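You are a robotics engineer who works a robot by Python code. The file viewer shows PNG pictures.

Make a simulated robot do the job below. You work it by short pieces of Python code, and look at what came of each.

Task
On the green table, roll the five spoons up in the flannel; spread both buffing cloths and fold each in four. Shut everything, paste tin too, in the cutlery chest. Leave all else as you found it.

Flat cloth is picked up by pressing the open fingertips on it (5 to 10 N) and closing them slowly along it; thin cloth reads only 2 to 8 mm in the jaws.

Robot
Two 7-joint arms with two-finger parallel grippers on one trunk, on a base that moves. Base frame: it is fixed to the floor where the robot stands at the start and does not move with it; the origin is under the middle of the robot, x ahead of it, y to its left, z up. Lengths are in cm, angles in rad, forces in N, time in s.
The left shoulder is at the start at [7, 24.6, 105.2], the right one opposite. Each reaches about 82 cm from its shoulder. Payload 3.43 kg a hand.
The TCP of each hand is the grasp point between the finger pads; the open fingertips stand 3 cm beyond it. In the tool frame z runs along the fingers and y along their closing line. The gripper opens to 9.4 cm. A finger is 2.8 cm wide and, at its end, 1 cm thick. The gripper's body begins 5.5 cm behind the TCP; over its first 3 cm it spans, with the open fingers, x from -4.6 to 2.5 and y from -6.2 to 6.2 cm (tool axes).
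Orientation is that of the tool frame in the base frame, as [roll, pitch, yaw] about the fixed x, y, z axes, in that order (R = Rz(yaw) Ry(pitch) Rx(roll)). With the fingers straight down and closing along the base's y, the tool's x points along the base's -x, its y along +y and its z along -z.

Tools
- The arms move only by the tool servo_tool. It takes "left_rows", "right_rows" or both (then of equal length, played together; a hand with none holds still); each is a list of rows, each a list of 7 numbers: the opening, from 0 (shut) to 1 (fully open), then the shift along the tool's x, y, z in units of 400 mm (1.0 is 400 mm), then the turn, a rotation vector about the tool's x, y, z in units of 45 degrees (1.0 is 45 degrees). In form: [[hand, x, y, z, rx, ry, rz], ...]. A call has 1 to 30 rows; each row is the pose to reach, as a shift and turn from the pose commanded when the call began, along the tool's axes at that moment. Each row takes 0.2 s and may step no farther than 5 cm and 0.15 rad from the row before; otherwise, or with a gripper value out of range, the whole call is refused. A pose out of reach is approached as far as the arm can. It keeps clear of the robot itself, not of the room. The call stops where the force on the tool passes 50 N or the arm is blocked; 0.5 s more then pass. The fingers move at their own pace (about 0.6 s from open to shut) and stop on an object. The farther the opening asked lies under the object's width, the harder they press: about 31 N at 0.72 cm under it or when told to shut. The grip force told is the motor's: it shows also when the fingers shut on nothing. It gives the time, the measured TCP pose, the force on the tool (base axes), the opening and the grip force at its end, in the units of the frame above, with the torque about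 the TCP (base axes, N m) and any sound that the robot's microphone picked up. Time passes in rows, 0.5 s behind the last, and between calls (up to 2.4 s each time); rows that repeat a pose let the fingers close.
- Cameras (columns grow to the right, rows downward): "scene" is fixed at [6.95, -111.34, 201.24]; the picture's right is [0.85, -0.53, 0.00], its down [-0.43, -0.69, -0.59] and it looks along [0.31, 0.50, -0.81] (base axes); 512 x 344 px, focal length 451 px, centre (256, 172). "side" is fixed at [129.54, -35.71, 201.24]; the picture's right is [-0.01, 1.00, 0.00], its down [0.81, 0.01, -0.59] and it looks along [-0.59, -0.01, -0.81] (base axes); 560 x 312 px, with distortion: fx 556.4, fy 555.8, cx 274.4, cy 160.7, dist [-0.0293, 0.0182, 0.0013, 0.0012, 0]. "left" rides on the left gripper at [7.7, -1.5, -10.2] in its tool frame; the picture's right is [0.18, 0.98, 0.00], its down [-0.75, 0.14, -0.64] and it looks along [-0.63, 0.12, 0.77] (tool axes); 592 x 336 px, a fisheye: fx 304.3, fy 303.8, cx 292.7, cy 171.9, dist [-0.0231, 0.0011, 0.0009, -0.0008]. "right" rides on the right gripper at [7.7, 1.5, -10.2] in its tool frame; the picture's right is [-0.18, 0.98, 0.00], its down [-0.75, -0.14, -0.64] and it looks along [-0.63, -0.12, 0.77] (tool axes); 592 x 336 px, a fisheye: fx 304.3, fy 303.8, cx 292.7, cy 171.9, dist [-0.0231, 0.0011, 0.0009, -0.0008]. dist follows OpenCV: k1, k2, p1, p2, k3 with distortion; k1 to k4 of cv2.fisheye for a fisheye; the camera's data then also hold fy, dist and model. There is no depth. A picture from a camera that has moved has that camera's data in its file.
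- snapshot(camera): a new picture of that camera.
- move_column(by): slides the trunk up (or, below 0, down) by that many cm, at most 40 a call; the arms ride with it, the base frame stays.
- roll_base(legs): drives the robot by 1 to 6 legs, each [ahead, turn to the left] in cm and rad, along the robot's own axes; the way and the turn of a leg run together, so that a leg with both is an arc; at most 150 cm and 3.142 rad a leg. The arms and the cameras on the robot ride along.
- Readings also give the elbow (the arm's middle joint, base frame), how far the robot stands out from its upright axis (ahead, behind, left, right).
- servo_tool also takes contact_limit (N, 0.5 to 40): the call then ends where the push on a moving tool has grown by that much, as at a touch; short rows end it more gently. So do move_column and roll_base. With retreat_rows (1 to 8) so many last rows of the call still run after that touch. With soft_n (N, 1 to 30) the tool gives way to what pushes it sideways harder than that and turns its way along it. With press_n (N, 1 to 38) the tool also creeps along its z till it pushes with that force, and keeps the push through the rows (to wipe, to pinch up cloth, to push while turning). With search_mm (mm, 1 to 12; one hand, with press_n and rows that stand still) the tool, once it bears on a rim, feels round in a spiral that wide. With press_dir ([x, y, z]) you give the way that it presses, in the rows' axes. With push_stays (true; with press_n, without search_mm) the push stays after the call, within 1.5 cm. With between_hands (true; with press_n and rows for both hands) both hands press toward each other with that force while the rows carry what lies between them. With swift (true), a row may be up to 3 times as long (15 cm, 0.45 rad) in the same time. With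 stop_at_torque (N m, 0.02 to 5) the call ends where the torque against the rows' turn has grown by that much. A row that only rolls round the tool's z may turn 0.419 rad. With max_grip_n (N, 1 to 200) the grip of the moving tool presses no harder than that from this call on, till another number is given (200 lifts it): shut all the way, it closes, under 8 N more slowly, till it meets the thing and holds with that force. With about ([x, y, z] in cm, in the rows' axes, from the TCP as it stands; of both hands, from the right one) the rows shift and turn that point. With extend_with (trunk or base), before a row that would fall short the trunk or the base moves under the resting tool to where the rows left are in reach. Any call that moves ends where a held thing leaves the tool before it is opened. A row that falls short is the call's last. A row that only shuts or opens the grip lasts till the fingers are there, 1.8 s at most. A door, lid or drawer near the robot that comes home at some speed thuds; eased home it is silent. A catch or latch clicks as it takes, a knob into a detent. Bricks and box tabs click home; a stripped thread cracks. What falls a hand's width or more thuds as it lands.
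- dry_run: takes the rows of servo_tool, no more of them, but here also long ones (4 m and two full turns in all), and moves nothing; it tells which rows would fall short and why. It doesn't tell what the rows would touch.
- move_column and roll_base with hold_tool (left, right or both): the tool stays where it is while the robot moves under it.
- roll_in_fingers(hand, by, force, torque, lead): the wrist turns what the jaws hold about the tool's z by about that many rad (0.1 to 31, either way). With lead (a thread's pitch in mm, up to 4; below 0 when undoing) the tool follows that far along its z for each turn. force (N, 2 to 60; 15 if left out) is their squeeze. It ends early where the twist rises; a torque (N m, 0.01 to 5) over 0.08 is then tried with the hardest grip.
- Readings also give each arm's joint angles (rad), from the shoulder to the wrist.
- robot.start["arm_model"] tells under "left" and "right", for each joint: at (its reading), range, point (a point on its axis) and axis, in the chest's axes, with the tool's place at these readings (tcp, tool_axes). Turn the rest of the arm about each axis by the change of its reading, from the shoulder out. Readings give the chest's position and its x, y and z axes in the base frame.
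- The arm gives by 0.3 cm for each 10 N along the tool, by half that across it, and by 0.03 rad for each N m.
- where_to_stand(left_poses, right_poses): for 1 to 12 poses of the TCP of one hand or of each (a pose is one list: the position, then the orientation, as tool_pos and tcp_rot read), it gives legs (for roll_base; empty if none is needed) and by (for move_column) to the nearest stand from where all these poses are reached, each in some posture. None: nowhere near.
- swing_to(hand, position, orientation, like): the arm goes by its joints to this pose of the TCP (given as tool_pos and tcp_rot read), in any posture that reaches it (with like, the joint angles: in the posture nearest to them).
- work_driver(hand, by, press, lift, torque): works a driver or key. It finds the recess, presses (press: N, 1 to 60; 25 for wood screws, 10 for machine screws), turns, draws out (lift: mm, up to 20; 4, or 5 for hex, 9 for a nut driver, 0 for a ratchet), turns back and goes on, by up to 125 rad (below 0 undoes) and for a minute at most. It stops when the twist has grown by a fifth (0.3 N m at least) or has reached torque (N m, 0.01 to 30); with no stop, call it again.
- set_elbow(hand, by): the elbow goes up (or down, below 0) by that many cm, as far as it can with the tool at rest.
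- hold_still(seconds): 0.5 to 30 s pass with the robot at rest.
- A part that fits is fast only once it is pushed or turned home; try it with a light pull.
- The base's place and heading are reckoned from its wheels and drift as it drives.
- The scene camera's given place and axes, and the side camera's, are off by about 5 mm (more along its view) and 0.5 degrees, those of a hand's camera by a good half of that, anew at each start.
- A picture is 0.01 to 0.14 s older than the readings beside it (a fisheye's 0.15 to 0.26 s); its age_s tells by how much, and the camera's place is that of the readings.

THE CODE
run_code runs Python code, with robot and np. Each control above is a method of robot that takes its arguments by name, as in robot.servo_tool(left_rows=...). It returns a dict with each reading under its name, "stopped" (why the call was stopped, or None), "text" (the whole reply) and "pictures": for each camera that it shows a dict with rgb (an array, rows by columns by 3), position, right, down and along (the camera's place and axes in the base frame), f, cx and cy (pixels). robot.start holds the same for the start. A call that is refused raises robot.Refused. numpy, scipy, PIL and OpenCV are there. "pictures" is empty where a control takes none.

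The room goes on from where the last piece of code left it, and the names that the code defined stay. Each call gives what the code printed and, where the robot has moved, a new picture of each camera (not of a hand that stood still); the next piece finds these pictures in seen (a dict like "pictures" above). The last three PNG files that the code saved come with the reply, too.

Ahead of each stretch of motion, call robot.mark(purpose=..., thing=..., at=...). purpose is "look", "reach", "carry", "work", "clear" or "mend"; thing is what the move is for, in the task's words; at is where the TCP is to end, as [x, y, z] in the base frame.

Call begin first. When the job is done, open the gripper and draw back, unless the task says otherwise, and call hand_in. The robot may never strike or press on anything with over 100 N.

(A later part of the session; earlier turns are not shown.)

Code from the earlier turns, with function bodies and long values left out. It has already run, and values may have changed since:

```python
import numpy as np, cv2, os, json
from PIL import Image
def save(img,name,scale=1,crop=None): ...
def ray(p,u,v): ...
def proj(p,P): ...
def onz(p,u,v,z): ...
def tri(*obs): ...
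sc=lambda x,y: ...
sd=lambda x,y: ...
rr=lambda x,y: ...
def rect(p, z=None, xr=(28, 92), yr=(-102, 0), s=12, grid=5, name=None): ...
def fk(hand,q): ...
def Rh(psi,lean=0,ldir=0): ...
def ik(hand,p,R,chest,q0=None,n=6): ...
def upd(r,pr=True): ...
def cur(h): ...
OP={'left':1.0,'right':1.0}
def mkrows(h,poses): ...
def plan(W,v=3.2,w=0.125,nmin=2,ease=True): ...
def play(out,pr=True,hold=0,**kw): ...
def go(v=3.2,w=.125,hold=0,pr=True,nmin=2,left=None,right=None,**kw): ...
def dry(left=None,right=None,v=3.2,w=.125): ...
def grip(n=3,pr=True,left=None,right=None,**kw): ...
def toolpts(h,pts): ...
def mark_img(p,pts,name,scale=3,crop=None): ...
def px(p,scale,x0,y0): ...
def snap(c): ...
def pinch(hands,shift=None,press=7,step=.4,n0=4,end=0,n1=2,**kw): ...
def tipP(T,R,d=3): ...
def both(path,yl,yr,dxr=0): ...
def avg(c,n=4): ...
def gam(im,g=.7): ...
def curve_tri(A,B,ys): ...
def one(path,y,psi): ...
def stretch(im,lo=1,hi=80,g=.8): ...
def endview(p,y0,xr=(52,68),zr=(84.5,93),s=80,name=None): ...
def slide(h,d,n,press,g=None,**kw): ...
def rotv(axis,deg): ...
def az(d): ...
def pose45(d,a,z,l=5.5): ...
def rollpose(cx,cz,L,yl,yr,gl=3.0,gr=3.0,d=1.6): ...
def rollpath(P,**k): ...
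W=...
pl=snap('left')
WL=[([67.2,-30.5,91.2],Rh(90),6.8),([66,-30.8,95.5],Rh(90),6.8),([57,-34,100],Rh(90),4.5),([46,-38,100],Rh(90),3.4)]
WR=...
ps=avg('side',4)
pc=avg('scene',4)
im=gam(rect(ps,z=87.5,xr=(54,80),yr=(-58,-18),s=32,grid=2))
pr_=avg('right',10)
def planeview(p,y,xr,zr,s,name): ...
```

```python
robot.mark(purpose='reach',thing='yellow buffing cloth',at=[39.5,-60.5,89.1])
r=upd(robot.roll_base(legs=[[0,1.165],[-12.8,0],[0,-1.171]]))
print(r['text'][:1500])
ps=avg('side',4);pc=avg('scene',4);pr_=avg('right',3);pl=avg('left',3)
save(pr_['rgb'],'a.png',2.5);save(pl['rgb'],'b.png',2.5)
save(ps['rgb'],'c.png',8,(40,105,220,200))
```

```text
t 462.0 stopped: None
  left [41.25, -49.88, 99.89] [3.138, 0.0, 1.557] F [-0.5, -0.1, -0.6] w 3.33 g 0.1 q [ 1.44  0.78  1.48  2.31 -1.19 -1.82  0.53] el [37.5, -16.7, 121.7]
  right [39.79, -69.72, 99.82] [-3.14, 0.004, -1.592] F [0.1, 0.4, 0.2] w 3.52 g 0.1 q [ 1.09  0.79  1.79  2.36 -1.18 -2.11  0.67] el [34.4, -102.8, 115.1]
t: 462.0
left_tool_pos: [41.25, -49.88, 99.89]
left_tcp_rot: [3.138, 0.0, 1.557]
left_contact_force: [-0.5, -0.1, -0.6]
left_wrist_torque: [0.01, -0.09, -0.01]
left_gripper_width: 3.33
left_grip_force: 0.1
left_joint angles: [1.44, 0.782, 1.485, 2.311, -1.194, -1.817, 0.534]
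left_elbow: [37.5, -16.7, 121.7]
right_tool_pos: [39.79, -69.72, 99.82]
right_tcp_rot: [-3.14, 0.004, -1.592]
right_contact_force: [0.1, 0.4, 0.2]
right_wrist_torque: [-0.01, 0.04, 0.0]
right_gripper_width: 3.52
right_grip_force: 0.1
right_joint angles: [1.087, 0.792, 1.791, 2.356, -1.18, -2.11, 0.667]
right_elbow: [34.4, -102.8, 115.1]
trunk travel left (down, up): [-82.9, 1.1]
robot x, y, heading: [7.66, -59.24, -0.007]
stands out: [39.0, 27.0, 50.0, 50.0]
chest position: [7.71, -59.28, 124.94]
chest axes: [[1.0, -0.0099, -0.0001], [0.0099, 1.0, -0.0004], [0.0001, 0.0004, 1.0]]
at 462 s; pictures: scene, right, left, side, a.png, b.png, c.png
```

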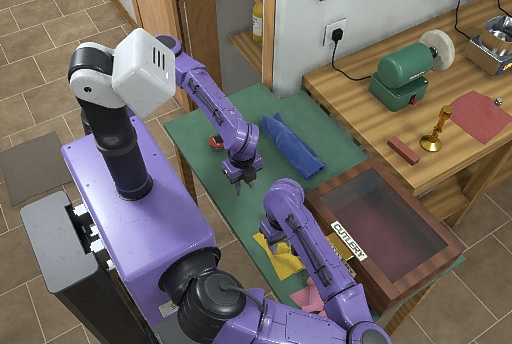

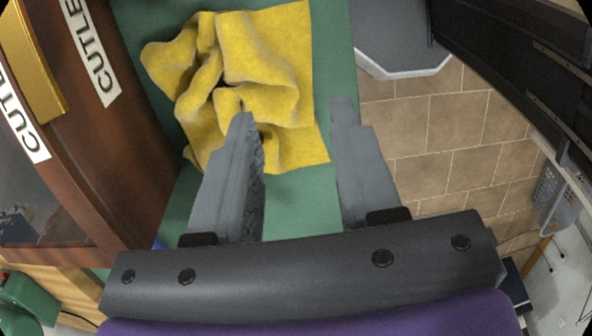

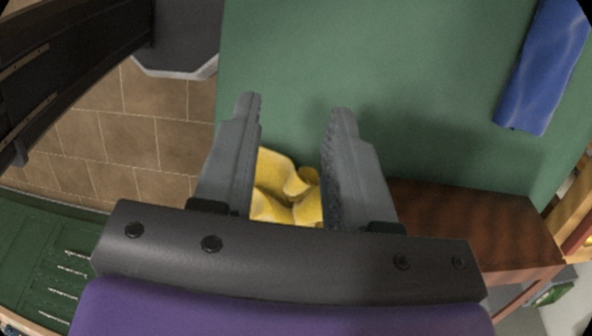

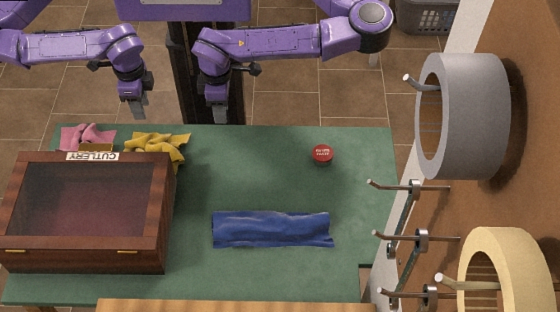

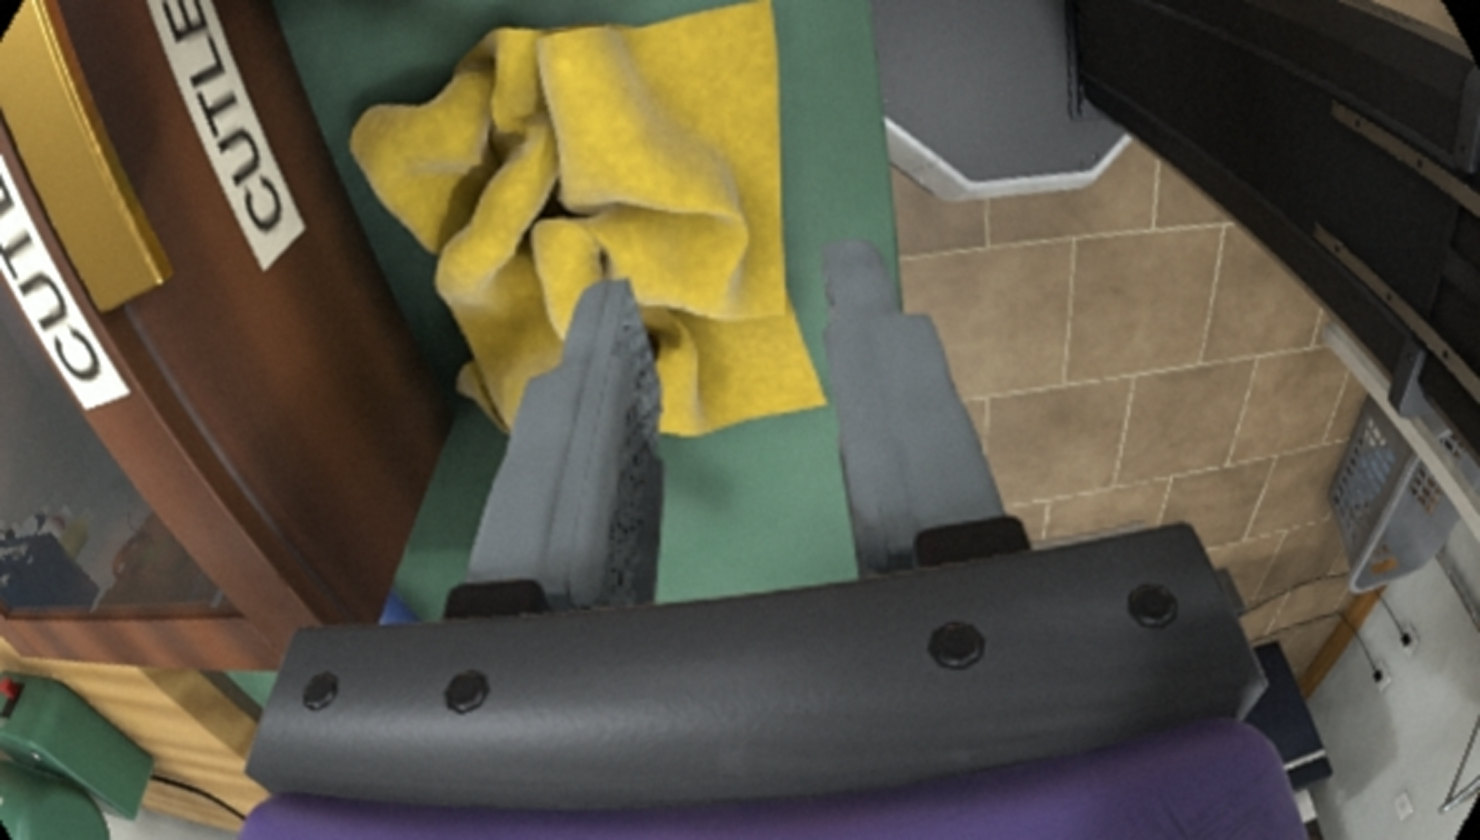

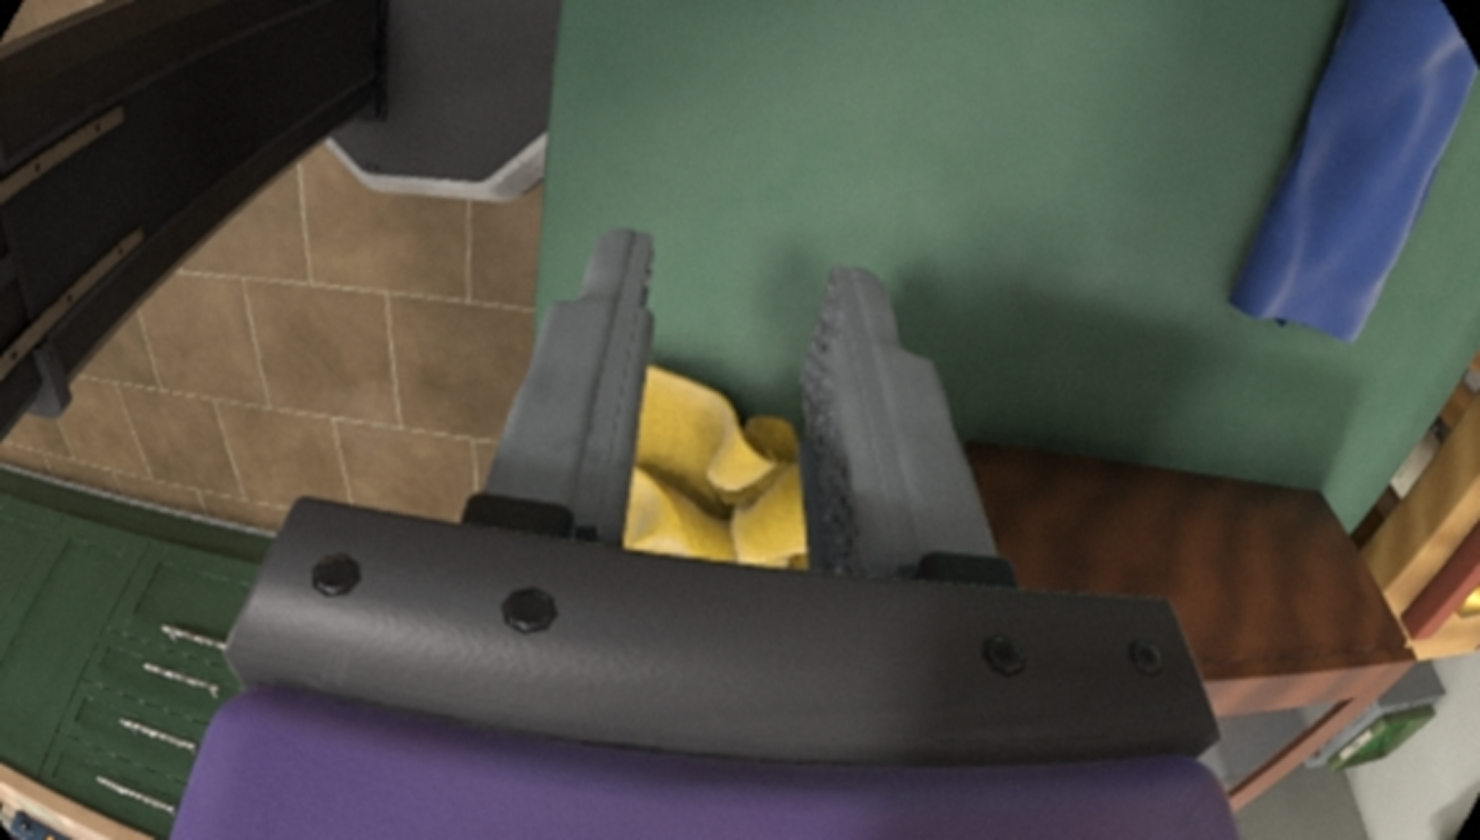

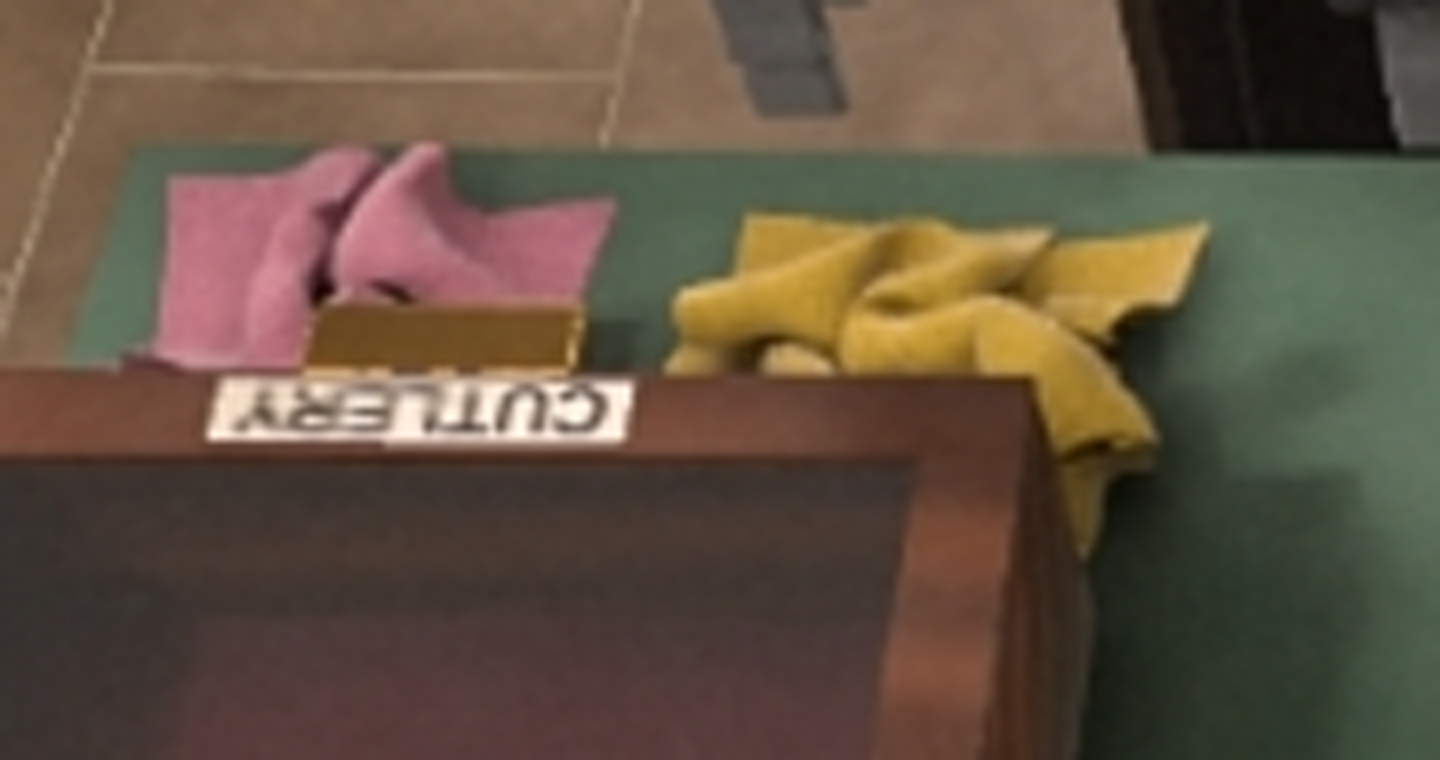

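```python
print(cur('left')[0],cur('right')[0],OP)
ps=avg('side',4); pc=avg('scene',4)
save(ps['rgb'],'side.png',2)
save(pc['rgb'],'scene.png',2)
```

```text
[ 41.25 -49.88  99.89] [ 39.79 -69.72  99.82] {'left': np.float64(0.361317747077577), 'right': np.float64(0.361317747077577)}
at 462 s; pictures: side.png, scene.png
```

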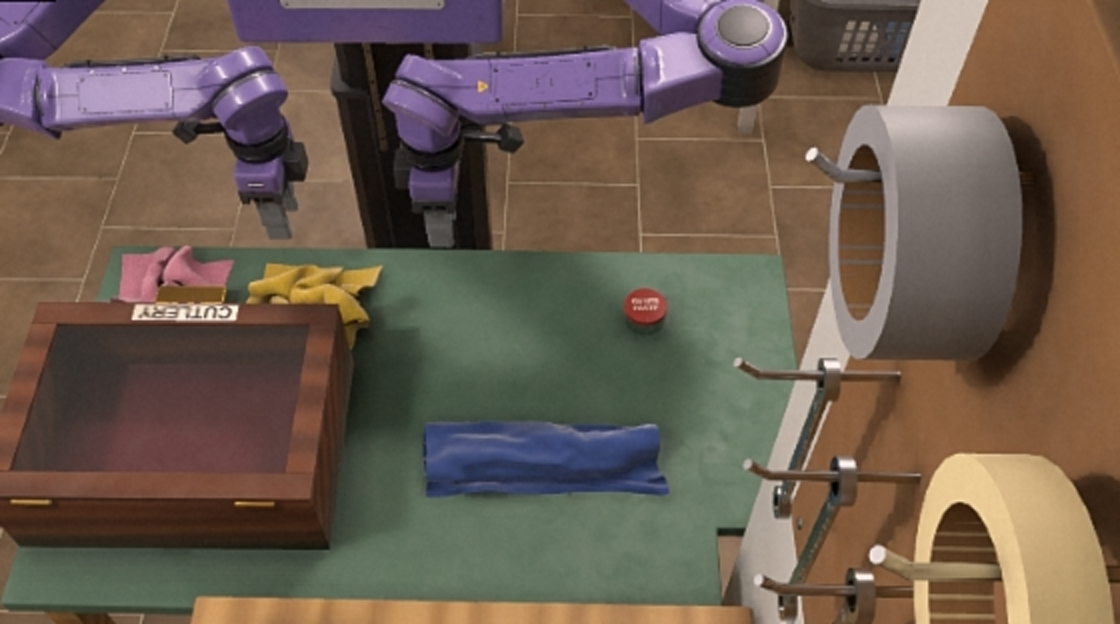

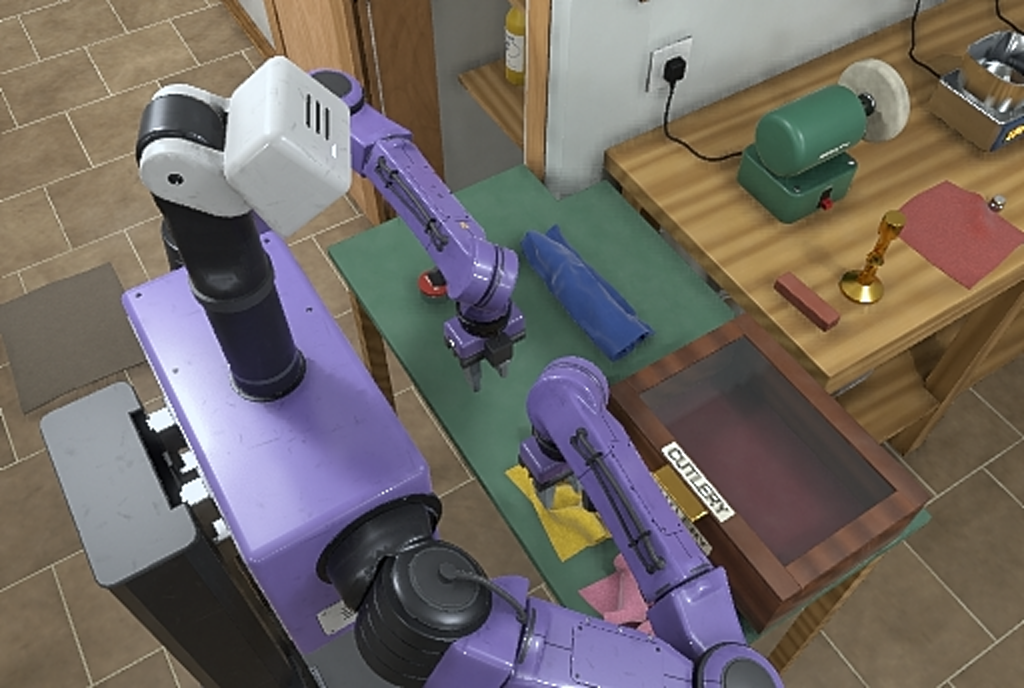

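```python
pl=avg('left',4); pr_=avg('right',4)
a=rect(pl,z=86.3,xr=(32,56),yr=(-82,-54),s=26,grid=2)
b=rect(pr_,z=86.3,xr=(32,56),yr=(-82,-54),s=26,grid=2)
Image.fromarray(np.hstack([a,b])).save('r.png')
save(pl['rgb'],'l.png',2);save(pr_['rgb'],'rr.png',2)
```

```text
at 462 s; pictures: r.png, l.png, rr.png
```

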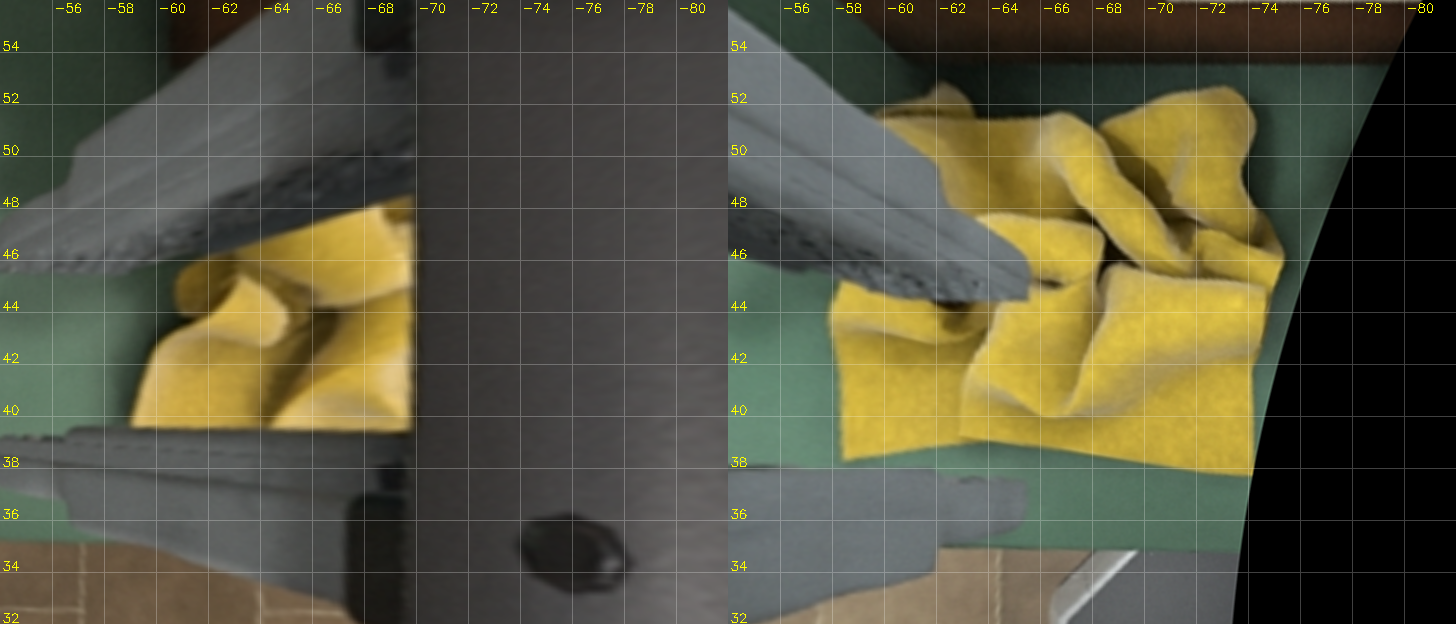

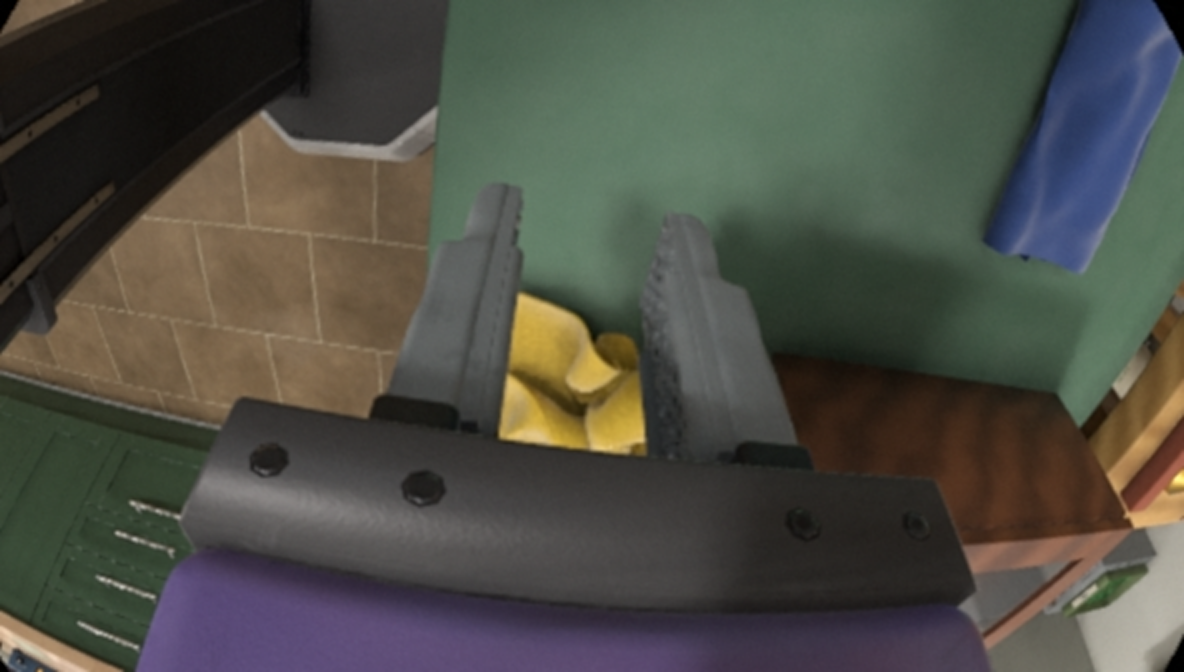

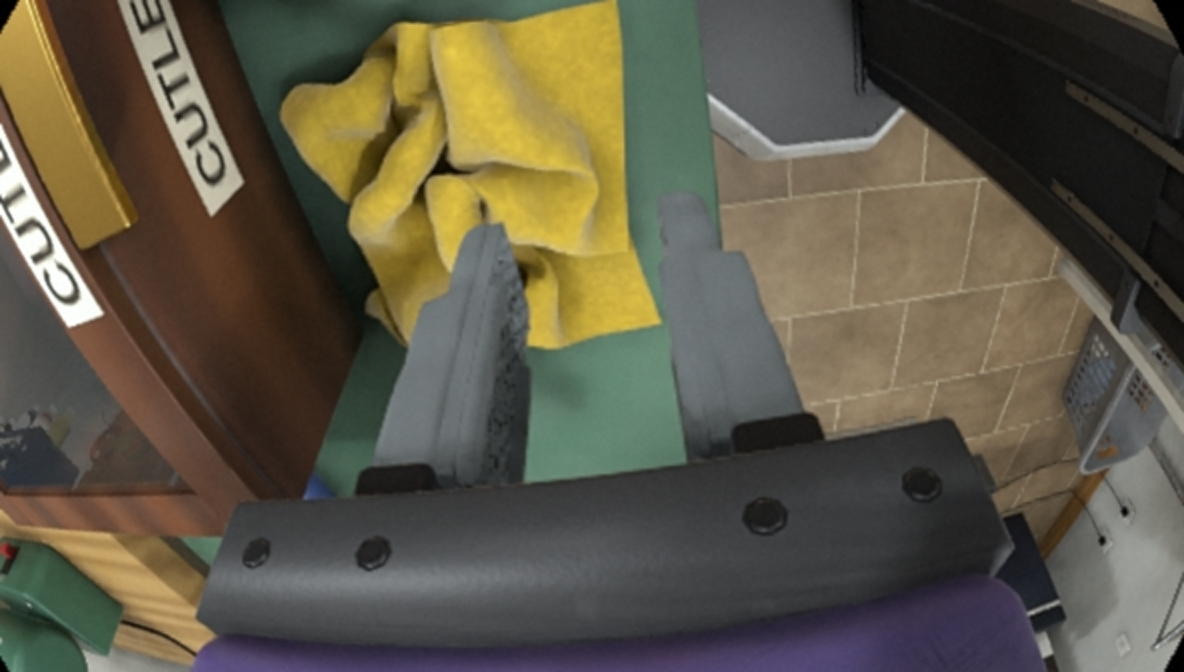

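```python
robot.mark(purpose='reach',thing='yellow buffing cloth',at=[40.45,-59.5,89.5])
A=Rh(90);B=Rh(270)
L=[([40.6,-58.0,93.5],A,3.3),([40.5,-59.5,89.55],A,3.3)]
Rr=[([39.9,-73.0,93.5],B,3.3),([39.9,-73.1,89.55],B,3.3)]
d=dry(left=L,right=Rr)
if 'every row is in reach' in d['text']:
    r=go(left=L,right=Rr,v=2.6)
    pl=avg('left',3); pr_=avg('right',3)
    a=rect(pl,z=86.3,xr=(34,48),yr=(-66,-54),s=50,grid=1)
    b=rect(pr_,z=86.3,xr=(34,48),yr=(-79,-67),s=50,grid=1)
    Image.fromarray(np.hstack([a,b])).save('r.png')
```

```text
7 rows; every row is in reach
t 464.2 stopped: None
  left [40.5, -59.52, 89.53] [3.138, -0.004, 1.566] F [-0.3, -0.1, 0.4] w 3.33 g 0.0 q [ 1.23  0.39  1.37  1.99 -1.48 -1.7   0.61] el [41.1, -26.7, 115.1]
  right [39.91, -73.11, 89.55] [-3.142, 0.005, -1.574] F [0.0, 0.7, 0.6] w 3.22 g 0.0 q [ 0.8   0.9   1.76  2.26 -1.6  -1.86  0.35] el [29.3, -105.0, 111.3]
at 464 s; pictures: scene, right, left, side, r.png
```

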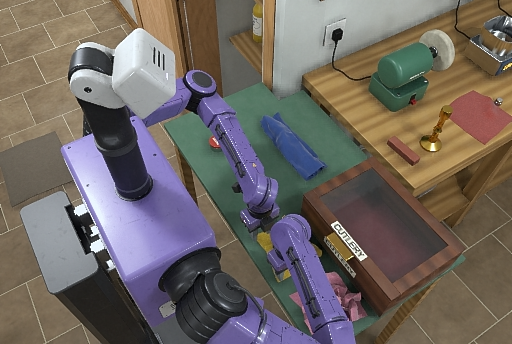

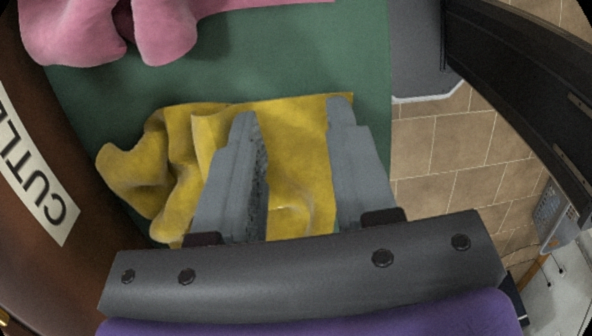

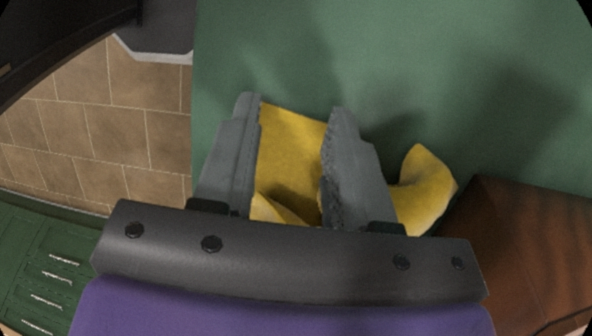

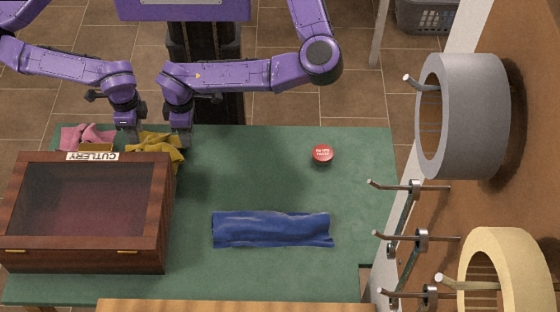

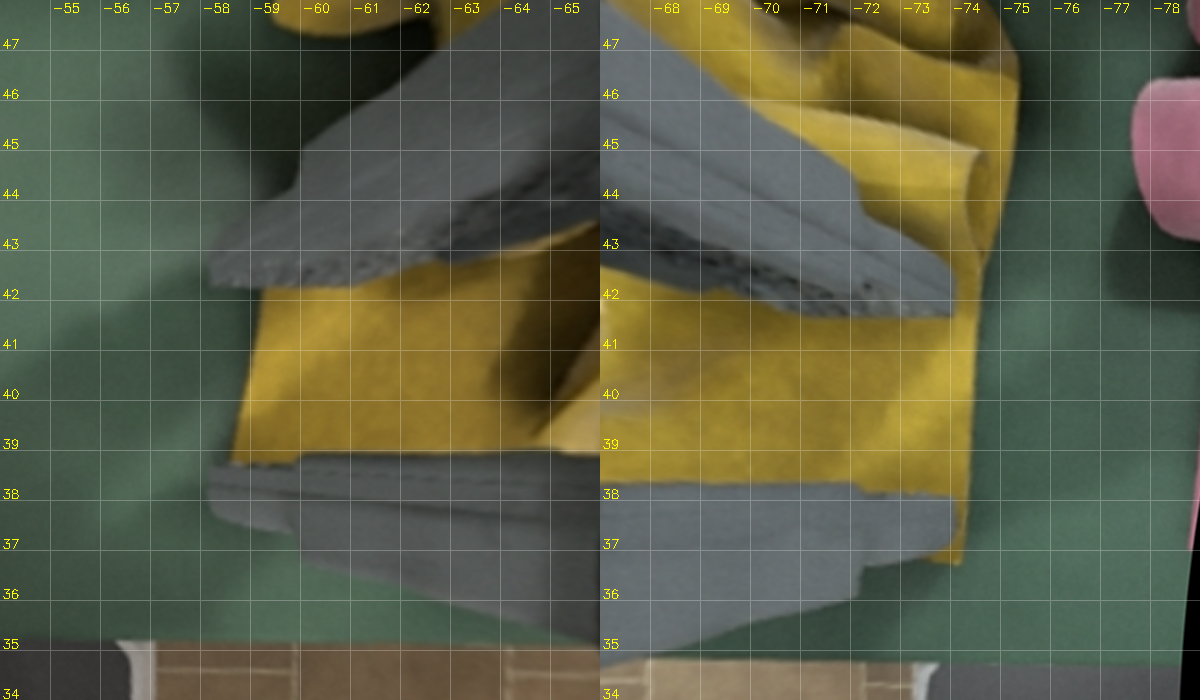

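```python
robot.mark(purpose='work',thing='yellow buffing cloth',at=[41.0,-59.5,89.1])
r=pinch(['left','right'],shift={'left':[0.6,0,0],'right':[0.6,0,0]},press=6)
pl=avg('left',3); pr_=avg('right',3)
a=cv2.resize(pl['rgb'][20:260,160:460],None,fx=2.5,fy=2.5,interpolation=cv2.INTER_CUBIC)
b=cv2.resize(pr_['rgb'][20:260,140:440],None,fx=2.5,fy=2.5,interpolation=cv2.INTER_CUBIC)
Image.fromarray(np.hstack([a,b])).save('r.png')
```

```text
t 471.7 stopped: None
  left [40.93, -59.55, 89.13] [3.138, 0.0, 1.566] F [-2.5, 0.6, 5.8] w 0.23 g 9.3 q [ 1.24  0.39  1.36  1.96 -1.49 -1.67  0.59] el [41.1, -26.7, 115.2]
  right [40.46, -73.1, 89.27] [-3.142, 0.0, -1.571] F [-1.5, 1.1, 5.8] w 0.0 g 8.1 q [ 0.82  0.89  1.75  2.24 -1.6  -1.85  0.33] el [29.7, -104.7, 111.3]
at 472 s; pictures: scene, right, left, side, r.png
```

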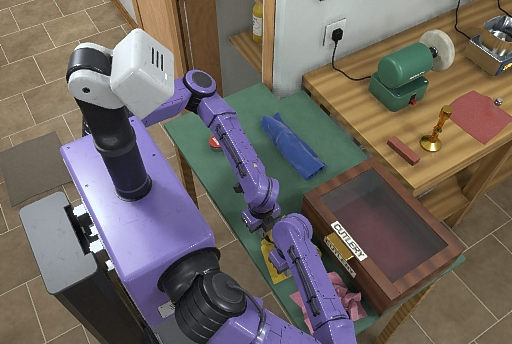

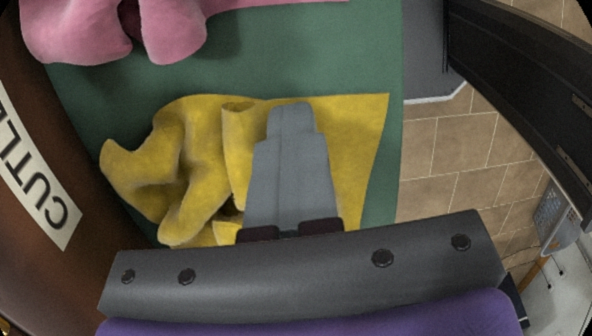

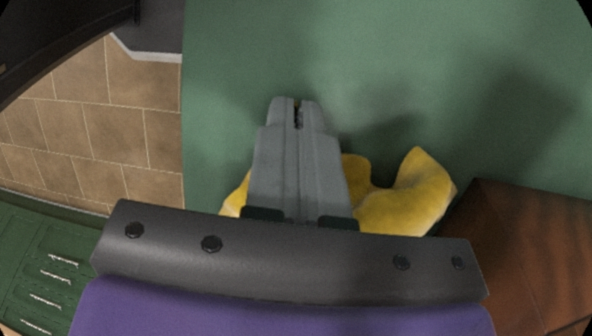

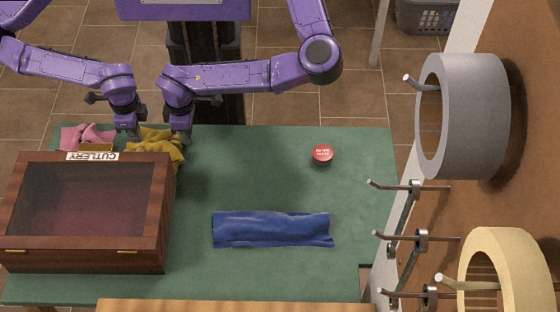

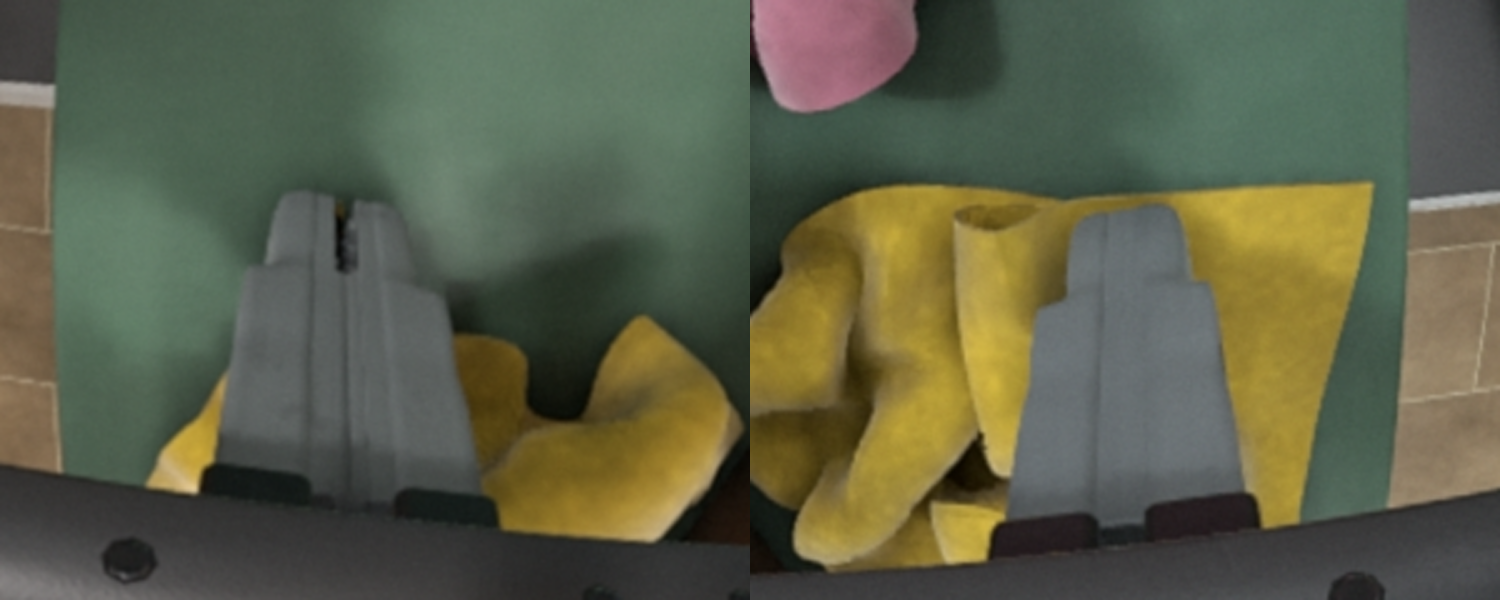

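```python
b=rect(pr_,z=86.25,xr=(33,47),yr=(-79,-65),s=50,grid=1,name='r.png')
```

```text
at 472 s; pictures: r.png
```

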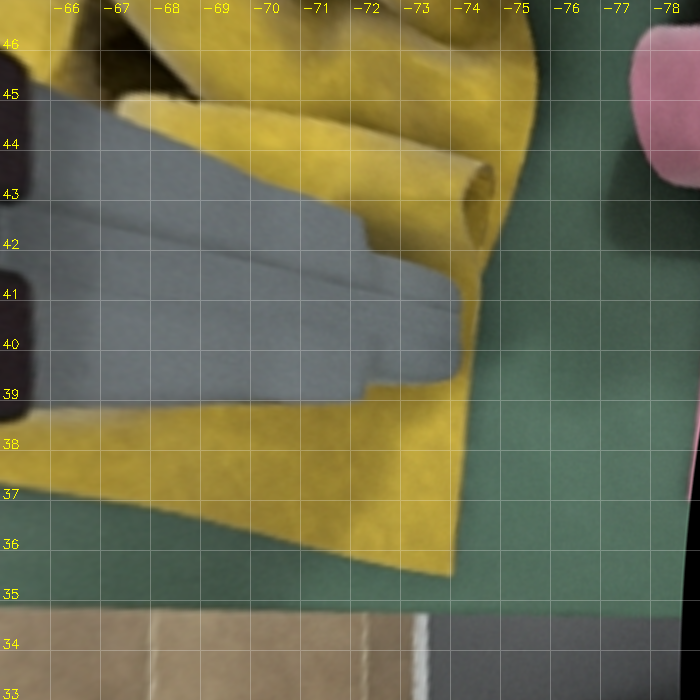

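```python
robot.mark(purpose='mend',thing='yellow buffing cloth',at=[38.9,-73.0,89.1])
r=go(right=[([40.1,-73.1,90.8],B,0.6),([38.2,-73.0,90.8],B,3.3),([37.85,-73.0,89.55],B,3.3)],v=1.2,hold=1)
pr_=snap('right')
b=rect(pr_,z=86.25,xr=(33,47),yr=(-79,-65),s=50,grid=1,name='r.png')
```

```text
t 473.5 stopped: None
  left [40.95, -59.56, 89.13] [3.138, 0.0, 1.566] F [-2.5, 0.9, 7.3] w 0.23 g 10.0 q [ 1.24  0.39  1.36  1.97 -1.49 -1.67  0.59] el [41.2, -26.7, 115.2]
  right [37.85, -73.04, 89.34] [-3.14, 0.002, -1.573] F [0.2, 0.8, 0.5] w 3.31 g 0.2 q [ 0.8   0.92  1.72  2.32 -1.64 -1.86  0.39] el [28.9, -105.3, 111.2]
at 473 s; pictures: scene, right, side, r.png
```

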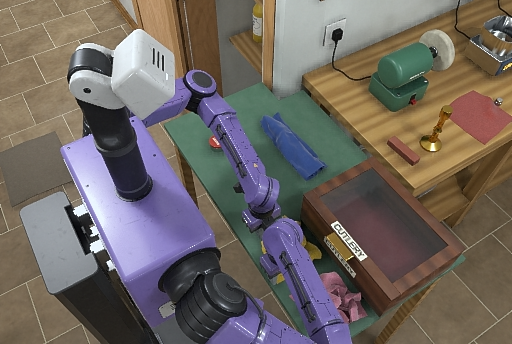

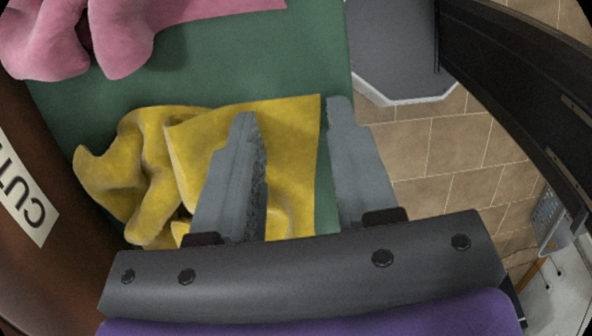

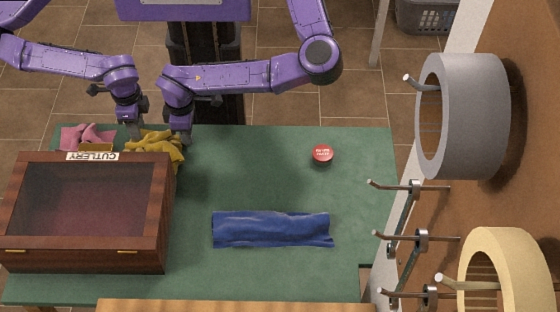

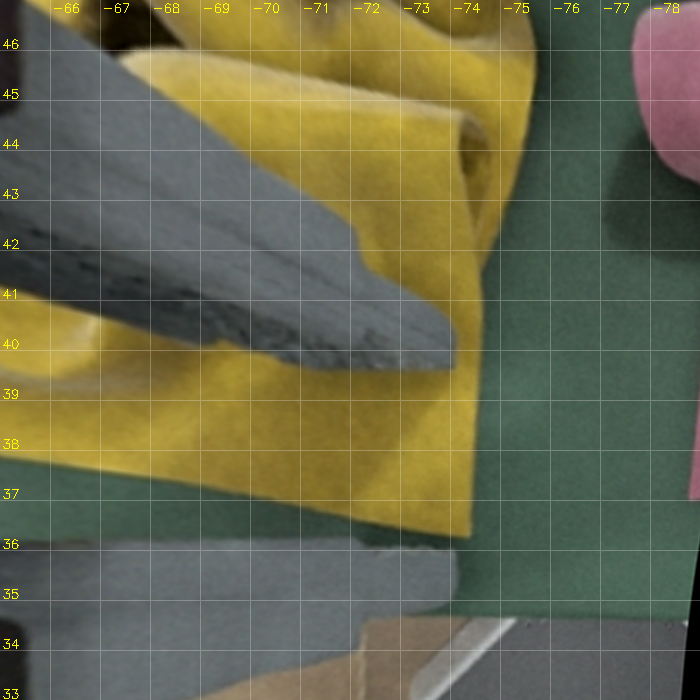

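```python
r=go(right=[([38.3,-73.1,89.9],B,3.3),([38.7,-73.1,89.65],B,3.3)],v=1.0,pr=False)
r=pinch(['right'],shift={'right':[0.8,0,0]},press=7)
pr_=avg('right',3)
b=cv2.resize(pr_['rgb'][20:260,140:440],None,fx=2.5,fy=2.5,interpolation=cv2.INTER_CUBIC)
Image.fromarray(b).save('r.png')
```

```text
t 477.0 stopped: None
  left [40.93, -59.55, 89.13] [3.136, 0.002, 1.566] F [-1.5, -0.4, 6.7] w 0.23 g 9.6 q [ 1.24  0.39  1.36  1.97 -1.49 -1.67  0.59] el [41.2, -26.7, 115.2]
  right [39.35, -73.0, 89.24] [3.142, -0.003, -1.567] F [-1.6, 0.7, 7.9] w 0.0 g 0.1 q [ 0.83  0.9   1.72  2.27 -1.61 -1.85  0.36] el [29.6, -104.9, 111.4]
at 477 s; pictures: scene, right, side, r.png
```

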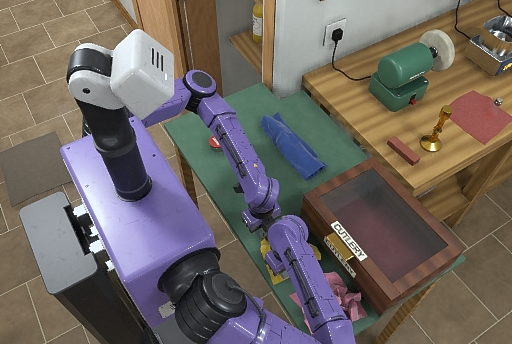

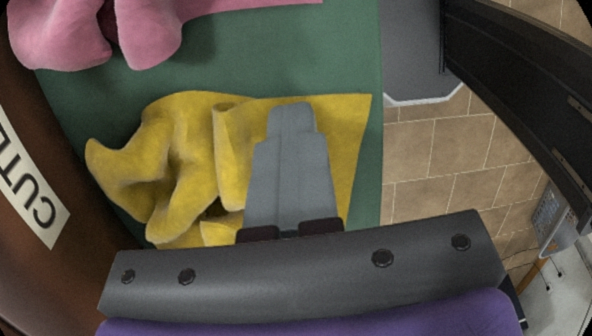

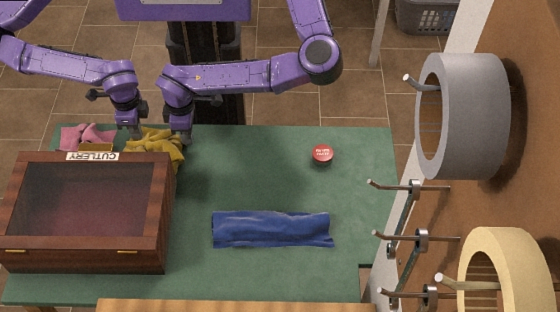

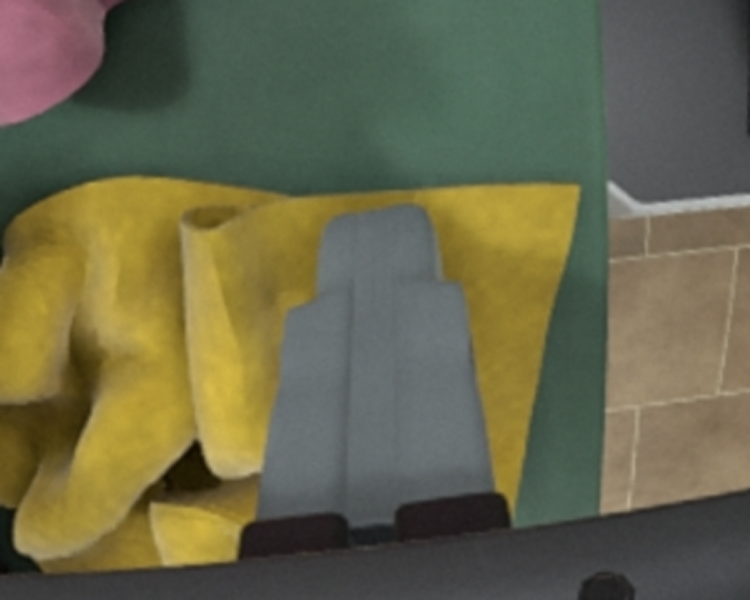

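```python
robot.mark(purpose='mend',thing='yellow buffing cloth',at=[37.5,-72.2,89.1])
A8=Rh(90,8,90)
L=[([41.0,-59.2,89.6],Rh(90,4,90),0),([41.0,-58.7,90.0],A8,0),([41.0,-58.7,90.0],A8,0),([41.0,-58.7,90.0],A8,0)]
Rr=[([39.2,-73.4,91.0],Rh(275),0.3),([38.3,-74.2,92.0],Rh(315),2.0),([37.7,-73.0,91.5],Rh(355),3.3),([37.5,-72.2,90.3],Rh(360),3.3)]
d=dry(left=L,right=Rr)
if 'every row is in reach' in d['text']:
    r=go(left=L,right=Rr,v=2.0,w=.14)
    pr_=avg('right',3)
    b=rect(pr_,z=86.25,xr=(33,47),yr=(-79,-65),s=50,grid=1,name='r.png')
```

```text
15 rows; every row is in reach
t 480.4 stopped: None
  left [41.17, -58.66, 89.73] [-3.136, 0.134, 1.574] F [-0.5, 0.0, -0.2] w 0.23 g 9.7 q [ 1.2   0.52  1.4   2.05 -1.58 -1.53  0.48] el [39.6, -23.2, 114.9]
  right [37.65, -72.27, 90.06] [3.14, 0.0, -0.004] F [-0.1, 0.7, 0.1] w 3.31 g 0.1 q [ 0.82  0.89  1.7   2.33 -1.61 -1.89 -1.13] el [29.6, -104.7, 111.4]
at 480 s; pictures: scene, right, left, side, r.png
```

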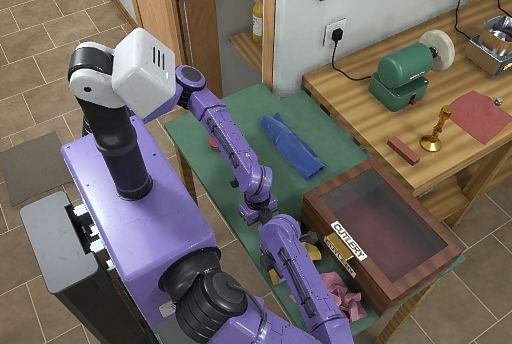

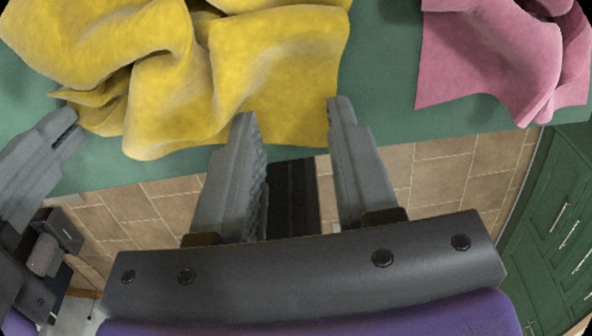

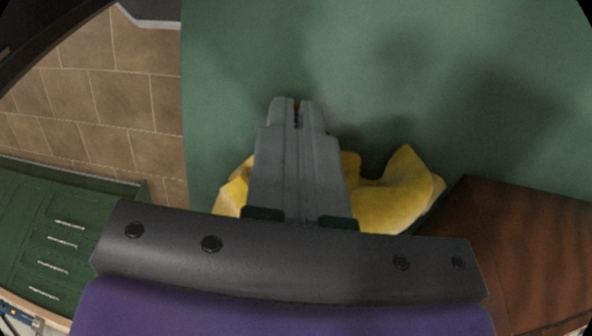

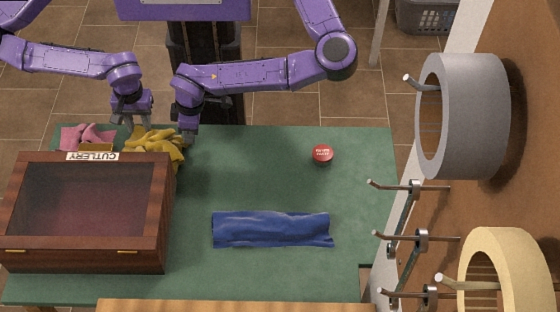

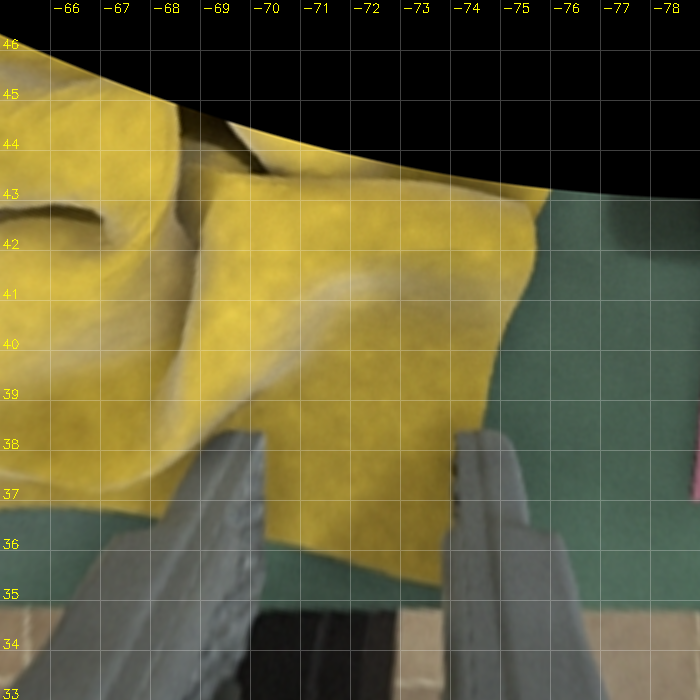

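```python
r=go(right=[([36.8,-72.15,89.85],Rh(351),3.3)],v=1.0,pr=False)
r=pinch(['right'],shift={'right':[0.1,0.6,0]},press=7)
pr_=avg('right',3)
b=cv2.resize(pr_['rgb'][20:260,140:440],None,fx=2.5,fy=2.5,interpolation=cv2.INTER_CUBIC)
Image.fromarray(b).save('r.png')
```

```text
t 484.7 stopped: None
  left [41.12, -58.67, 89.75] [-3.136, 0.134, 1.574] F [-0.2, -0.2, -0.1] w 0.23 g 9.7 q [ 1.2   0.52  1.4   2.05 -1.58 -1.53  0.48] el [39.6, -23.2, 114.9]
  right [36.92, -71.63, 89.15] [-3.136, 0.002, -0.15] F [-0.9, -1.9, 8.2] w 0.21 g 31.9 q [ 0.82  0.87  1.67  2.32 -1.65 -1.86 -0.98] el [29.8, -104.4, 111.0]
at 485 s; pictures: scene, right, side, r.png
```

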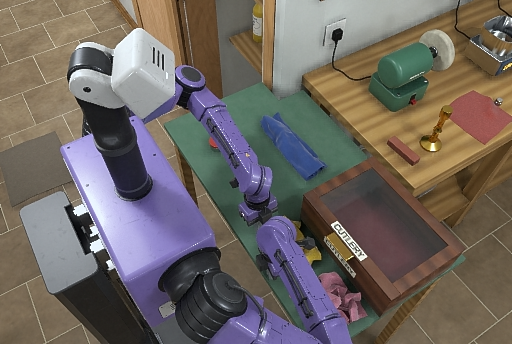

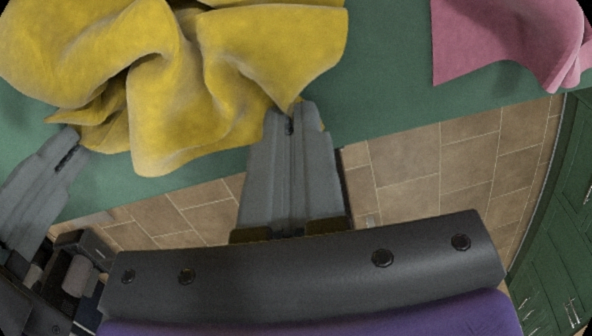

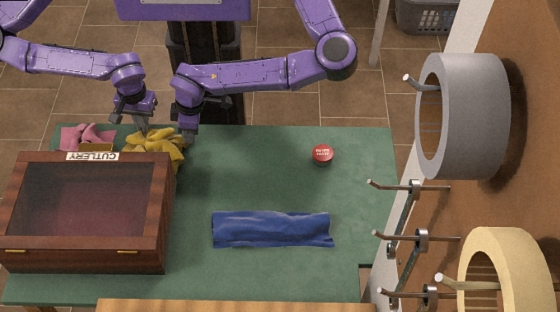

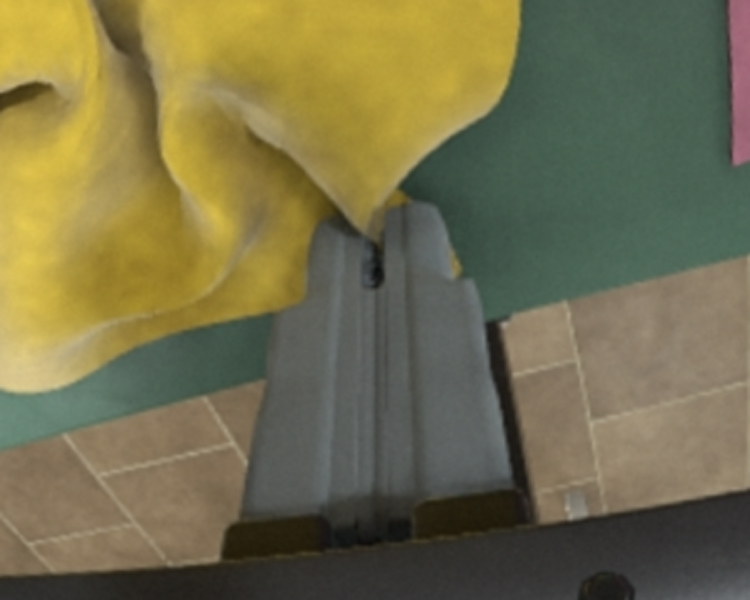

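```python
robot.mark(purpose='carry',thing='yellow buffing cloth',at=[48,-42,116])
def HL(x,y,z,ln,psi): 
    R=Rh(psi,ln);return (tipP([x,y,z],R),R,0)
L=[HL(41.5,-57,92,-2,90),HL(43,-52,102,-12,90),HL(47,-44,112,-24,90)]
Rr=[HL(38.5,-71,92.5,-2,355),HL(41.5,-67,103.5,-12,360),HL(47,-59.5,114,-24,360)]
d=dry(left=L,right=Rr)
if 'every row is in reach' in d['text']:
    r=go(left=L,right=Rr,v=3.0,hold=2)
    ps=avg('side',3);pc=avg('scene',3)
    save(ps['rgb'],'side.png',4,(100,0,330,200));save(pc['rgb'],'scene.png',4,(180,90,380,280))
```

```text
12 rows; every row is in reach
t 488.0 stopped: None
  left [45.75, -43.92, 114.69] [2.721, 0.002, 1.571] F [-0.1, 0.4, -1.8] w 0.23 g 8.7 q [ 1.77  1.06  1.66  2.49 -1.08 -1.95  0.51] el [31.5, -11.1, 128.5]
  right [45.84, -59.42, 116.52] [3.138, -0.421, -0.007] F [0.4, 0.7, 0.3] w 0.21 g 30.9 q [ 1.63  0.37  1.8   2.14 -0.96 -2.32 -0.59] el [42.4, -91.9, 127.3]
at 488 s; pictures: scene, right, left, side, side.png, scene.png
```

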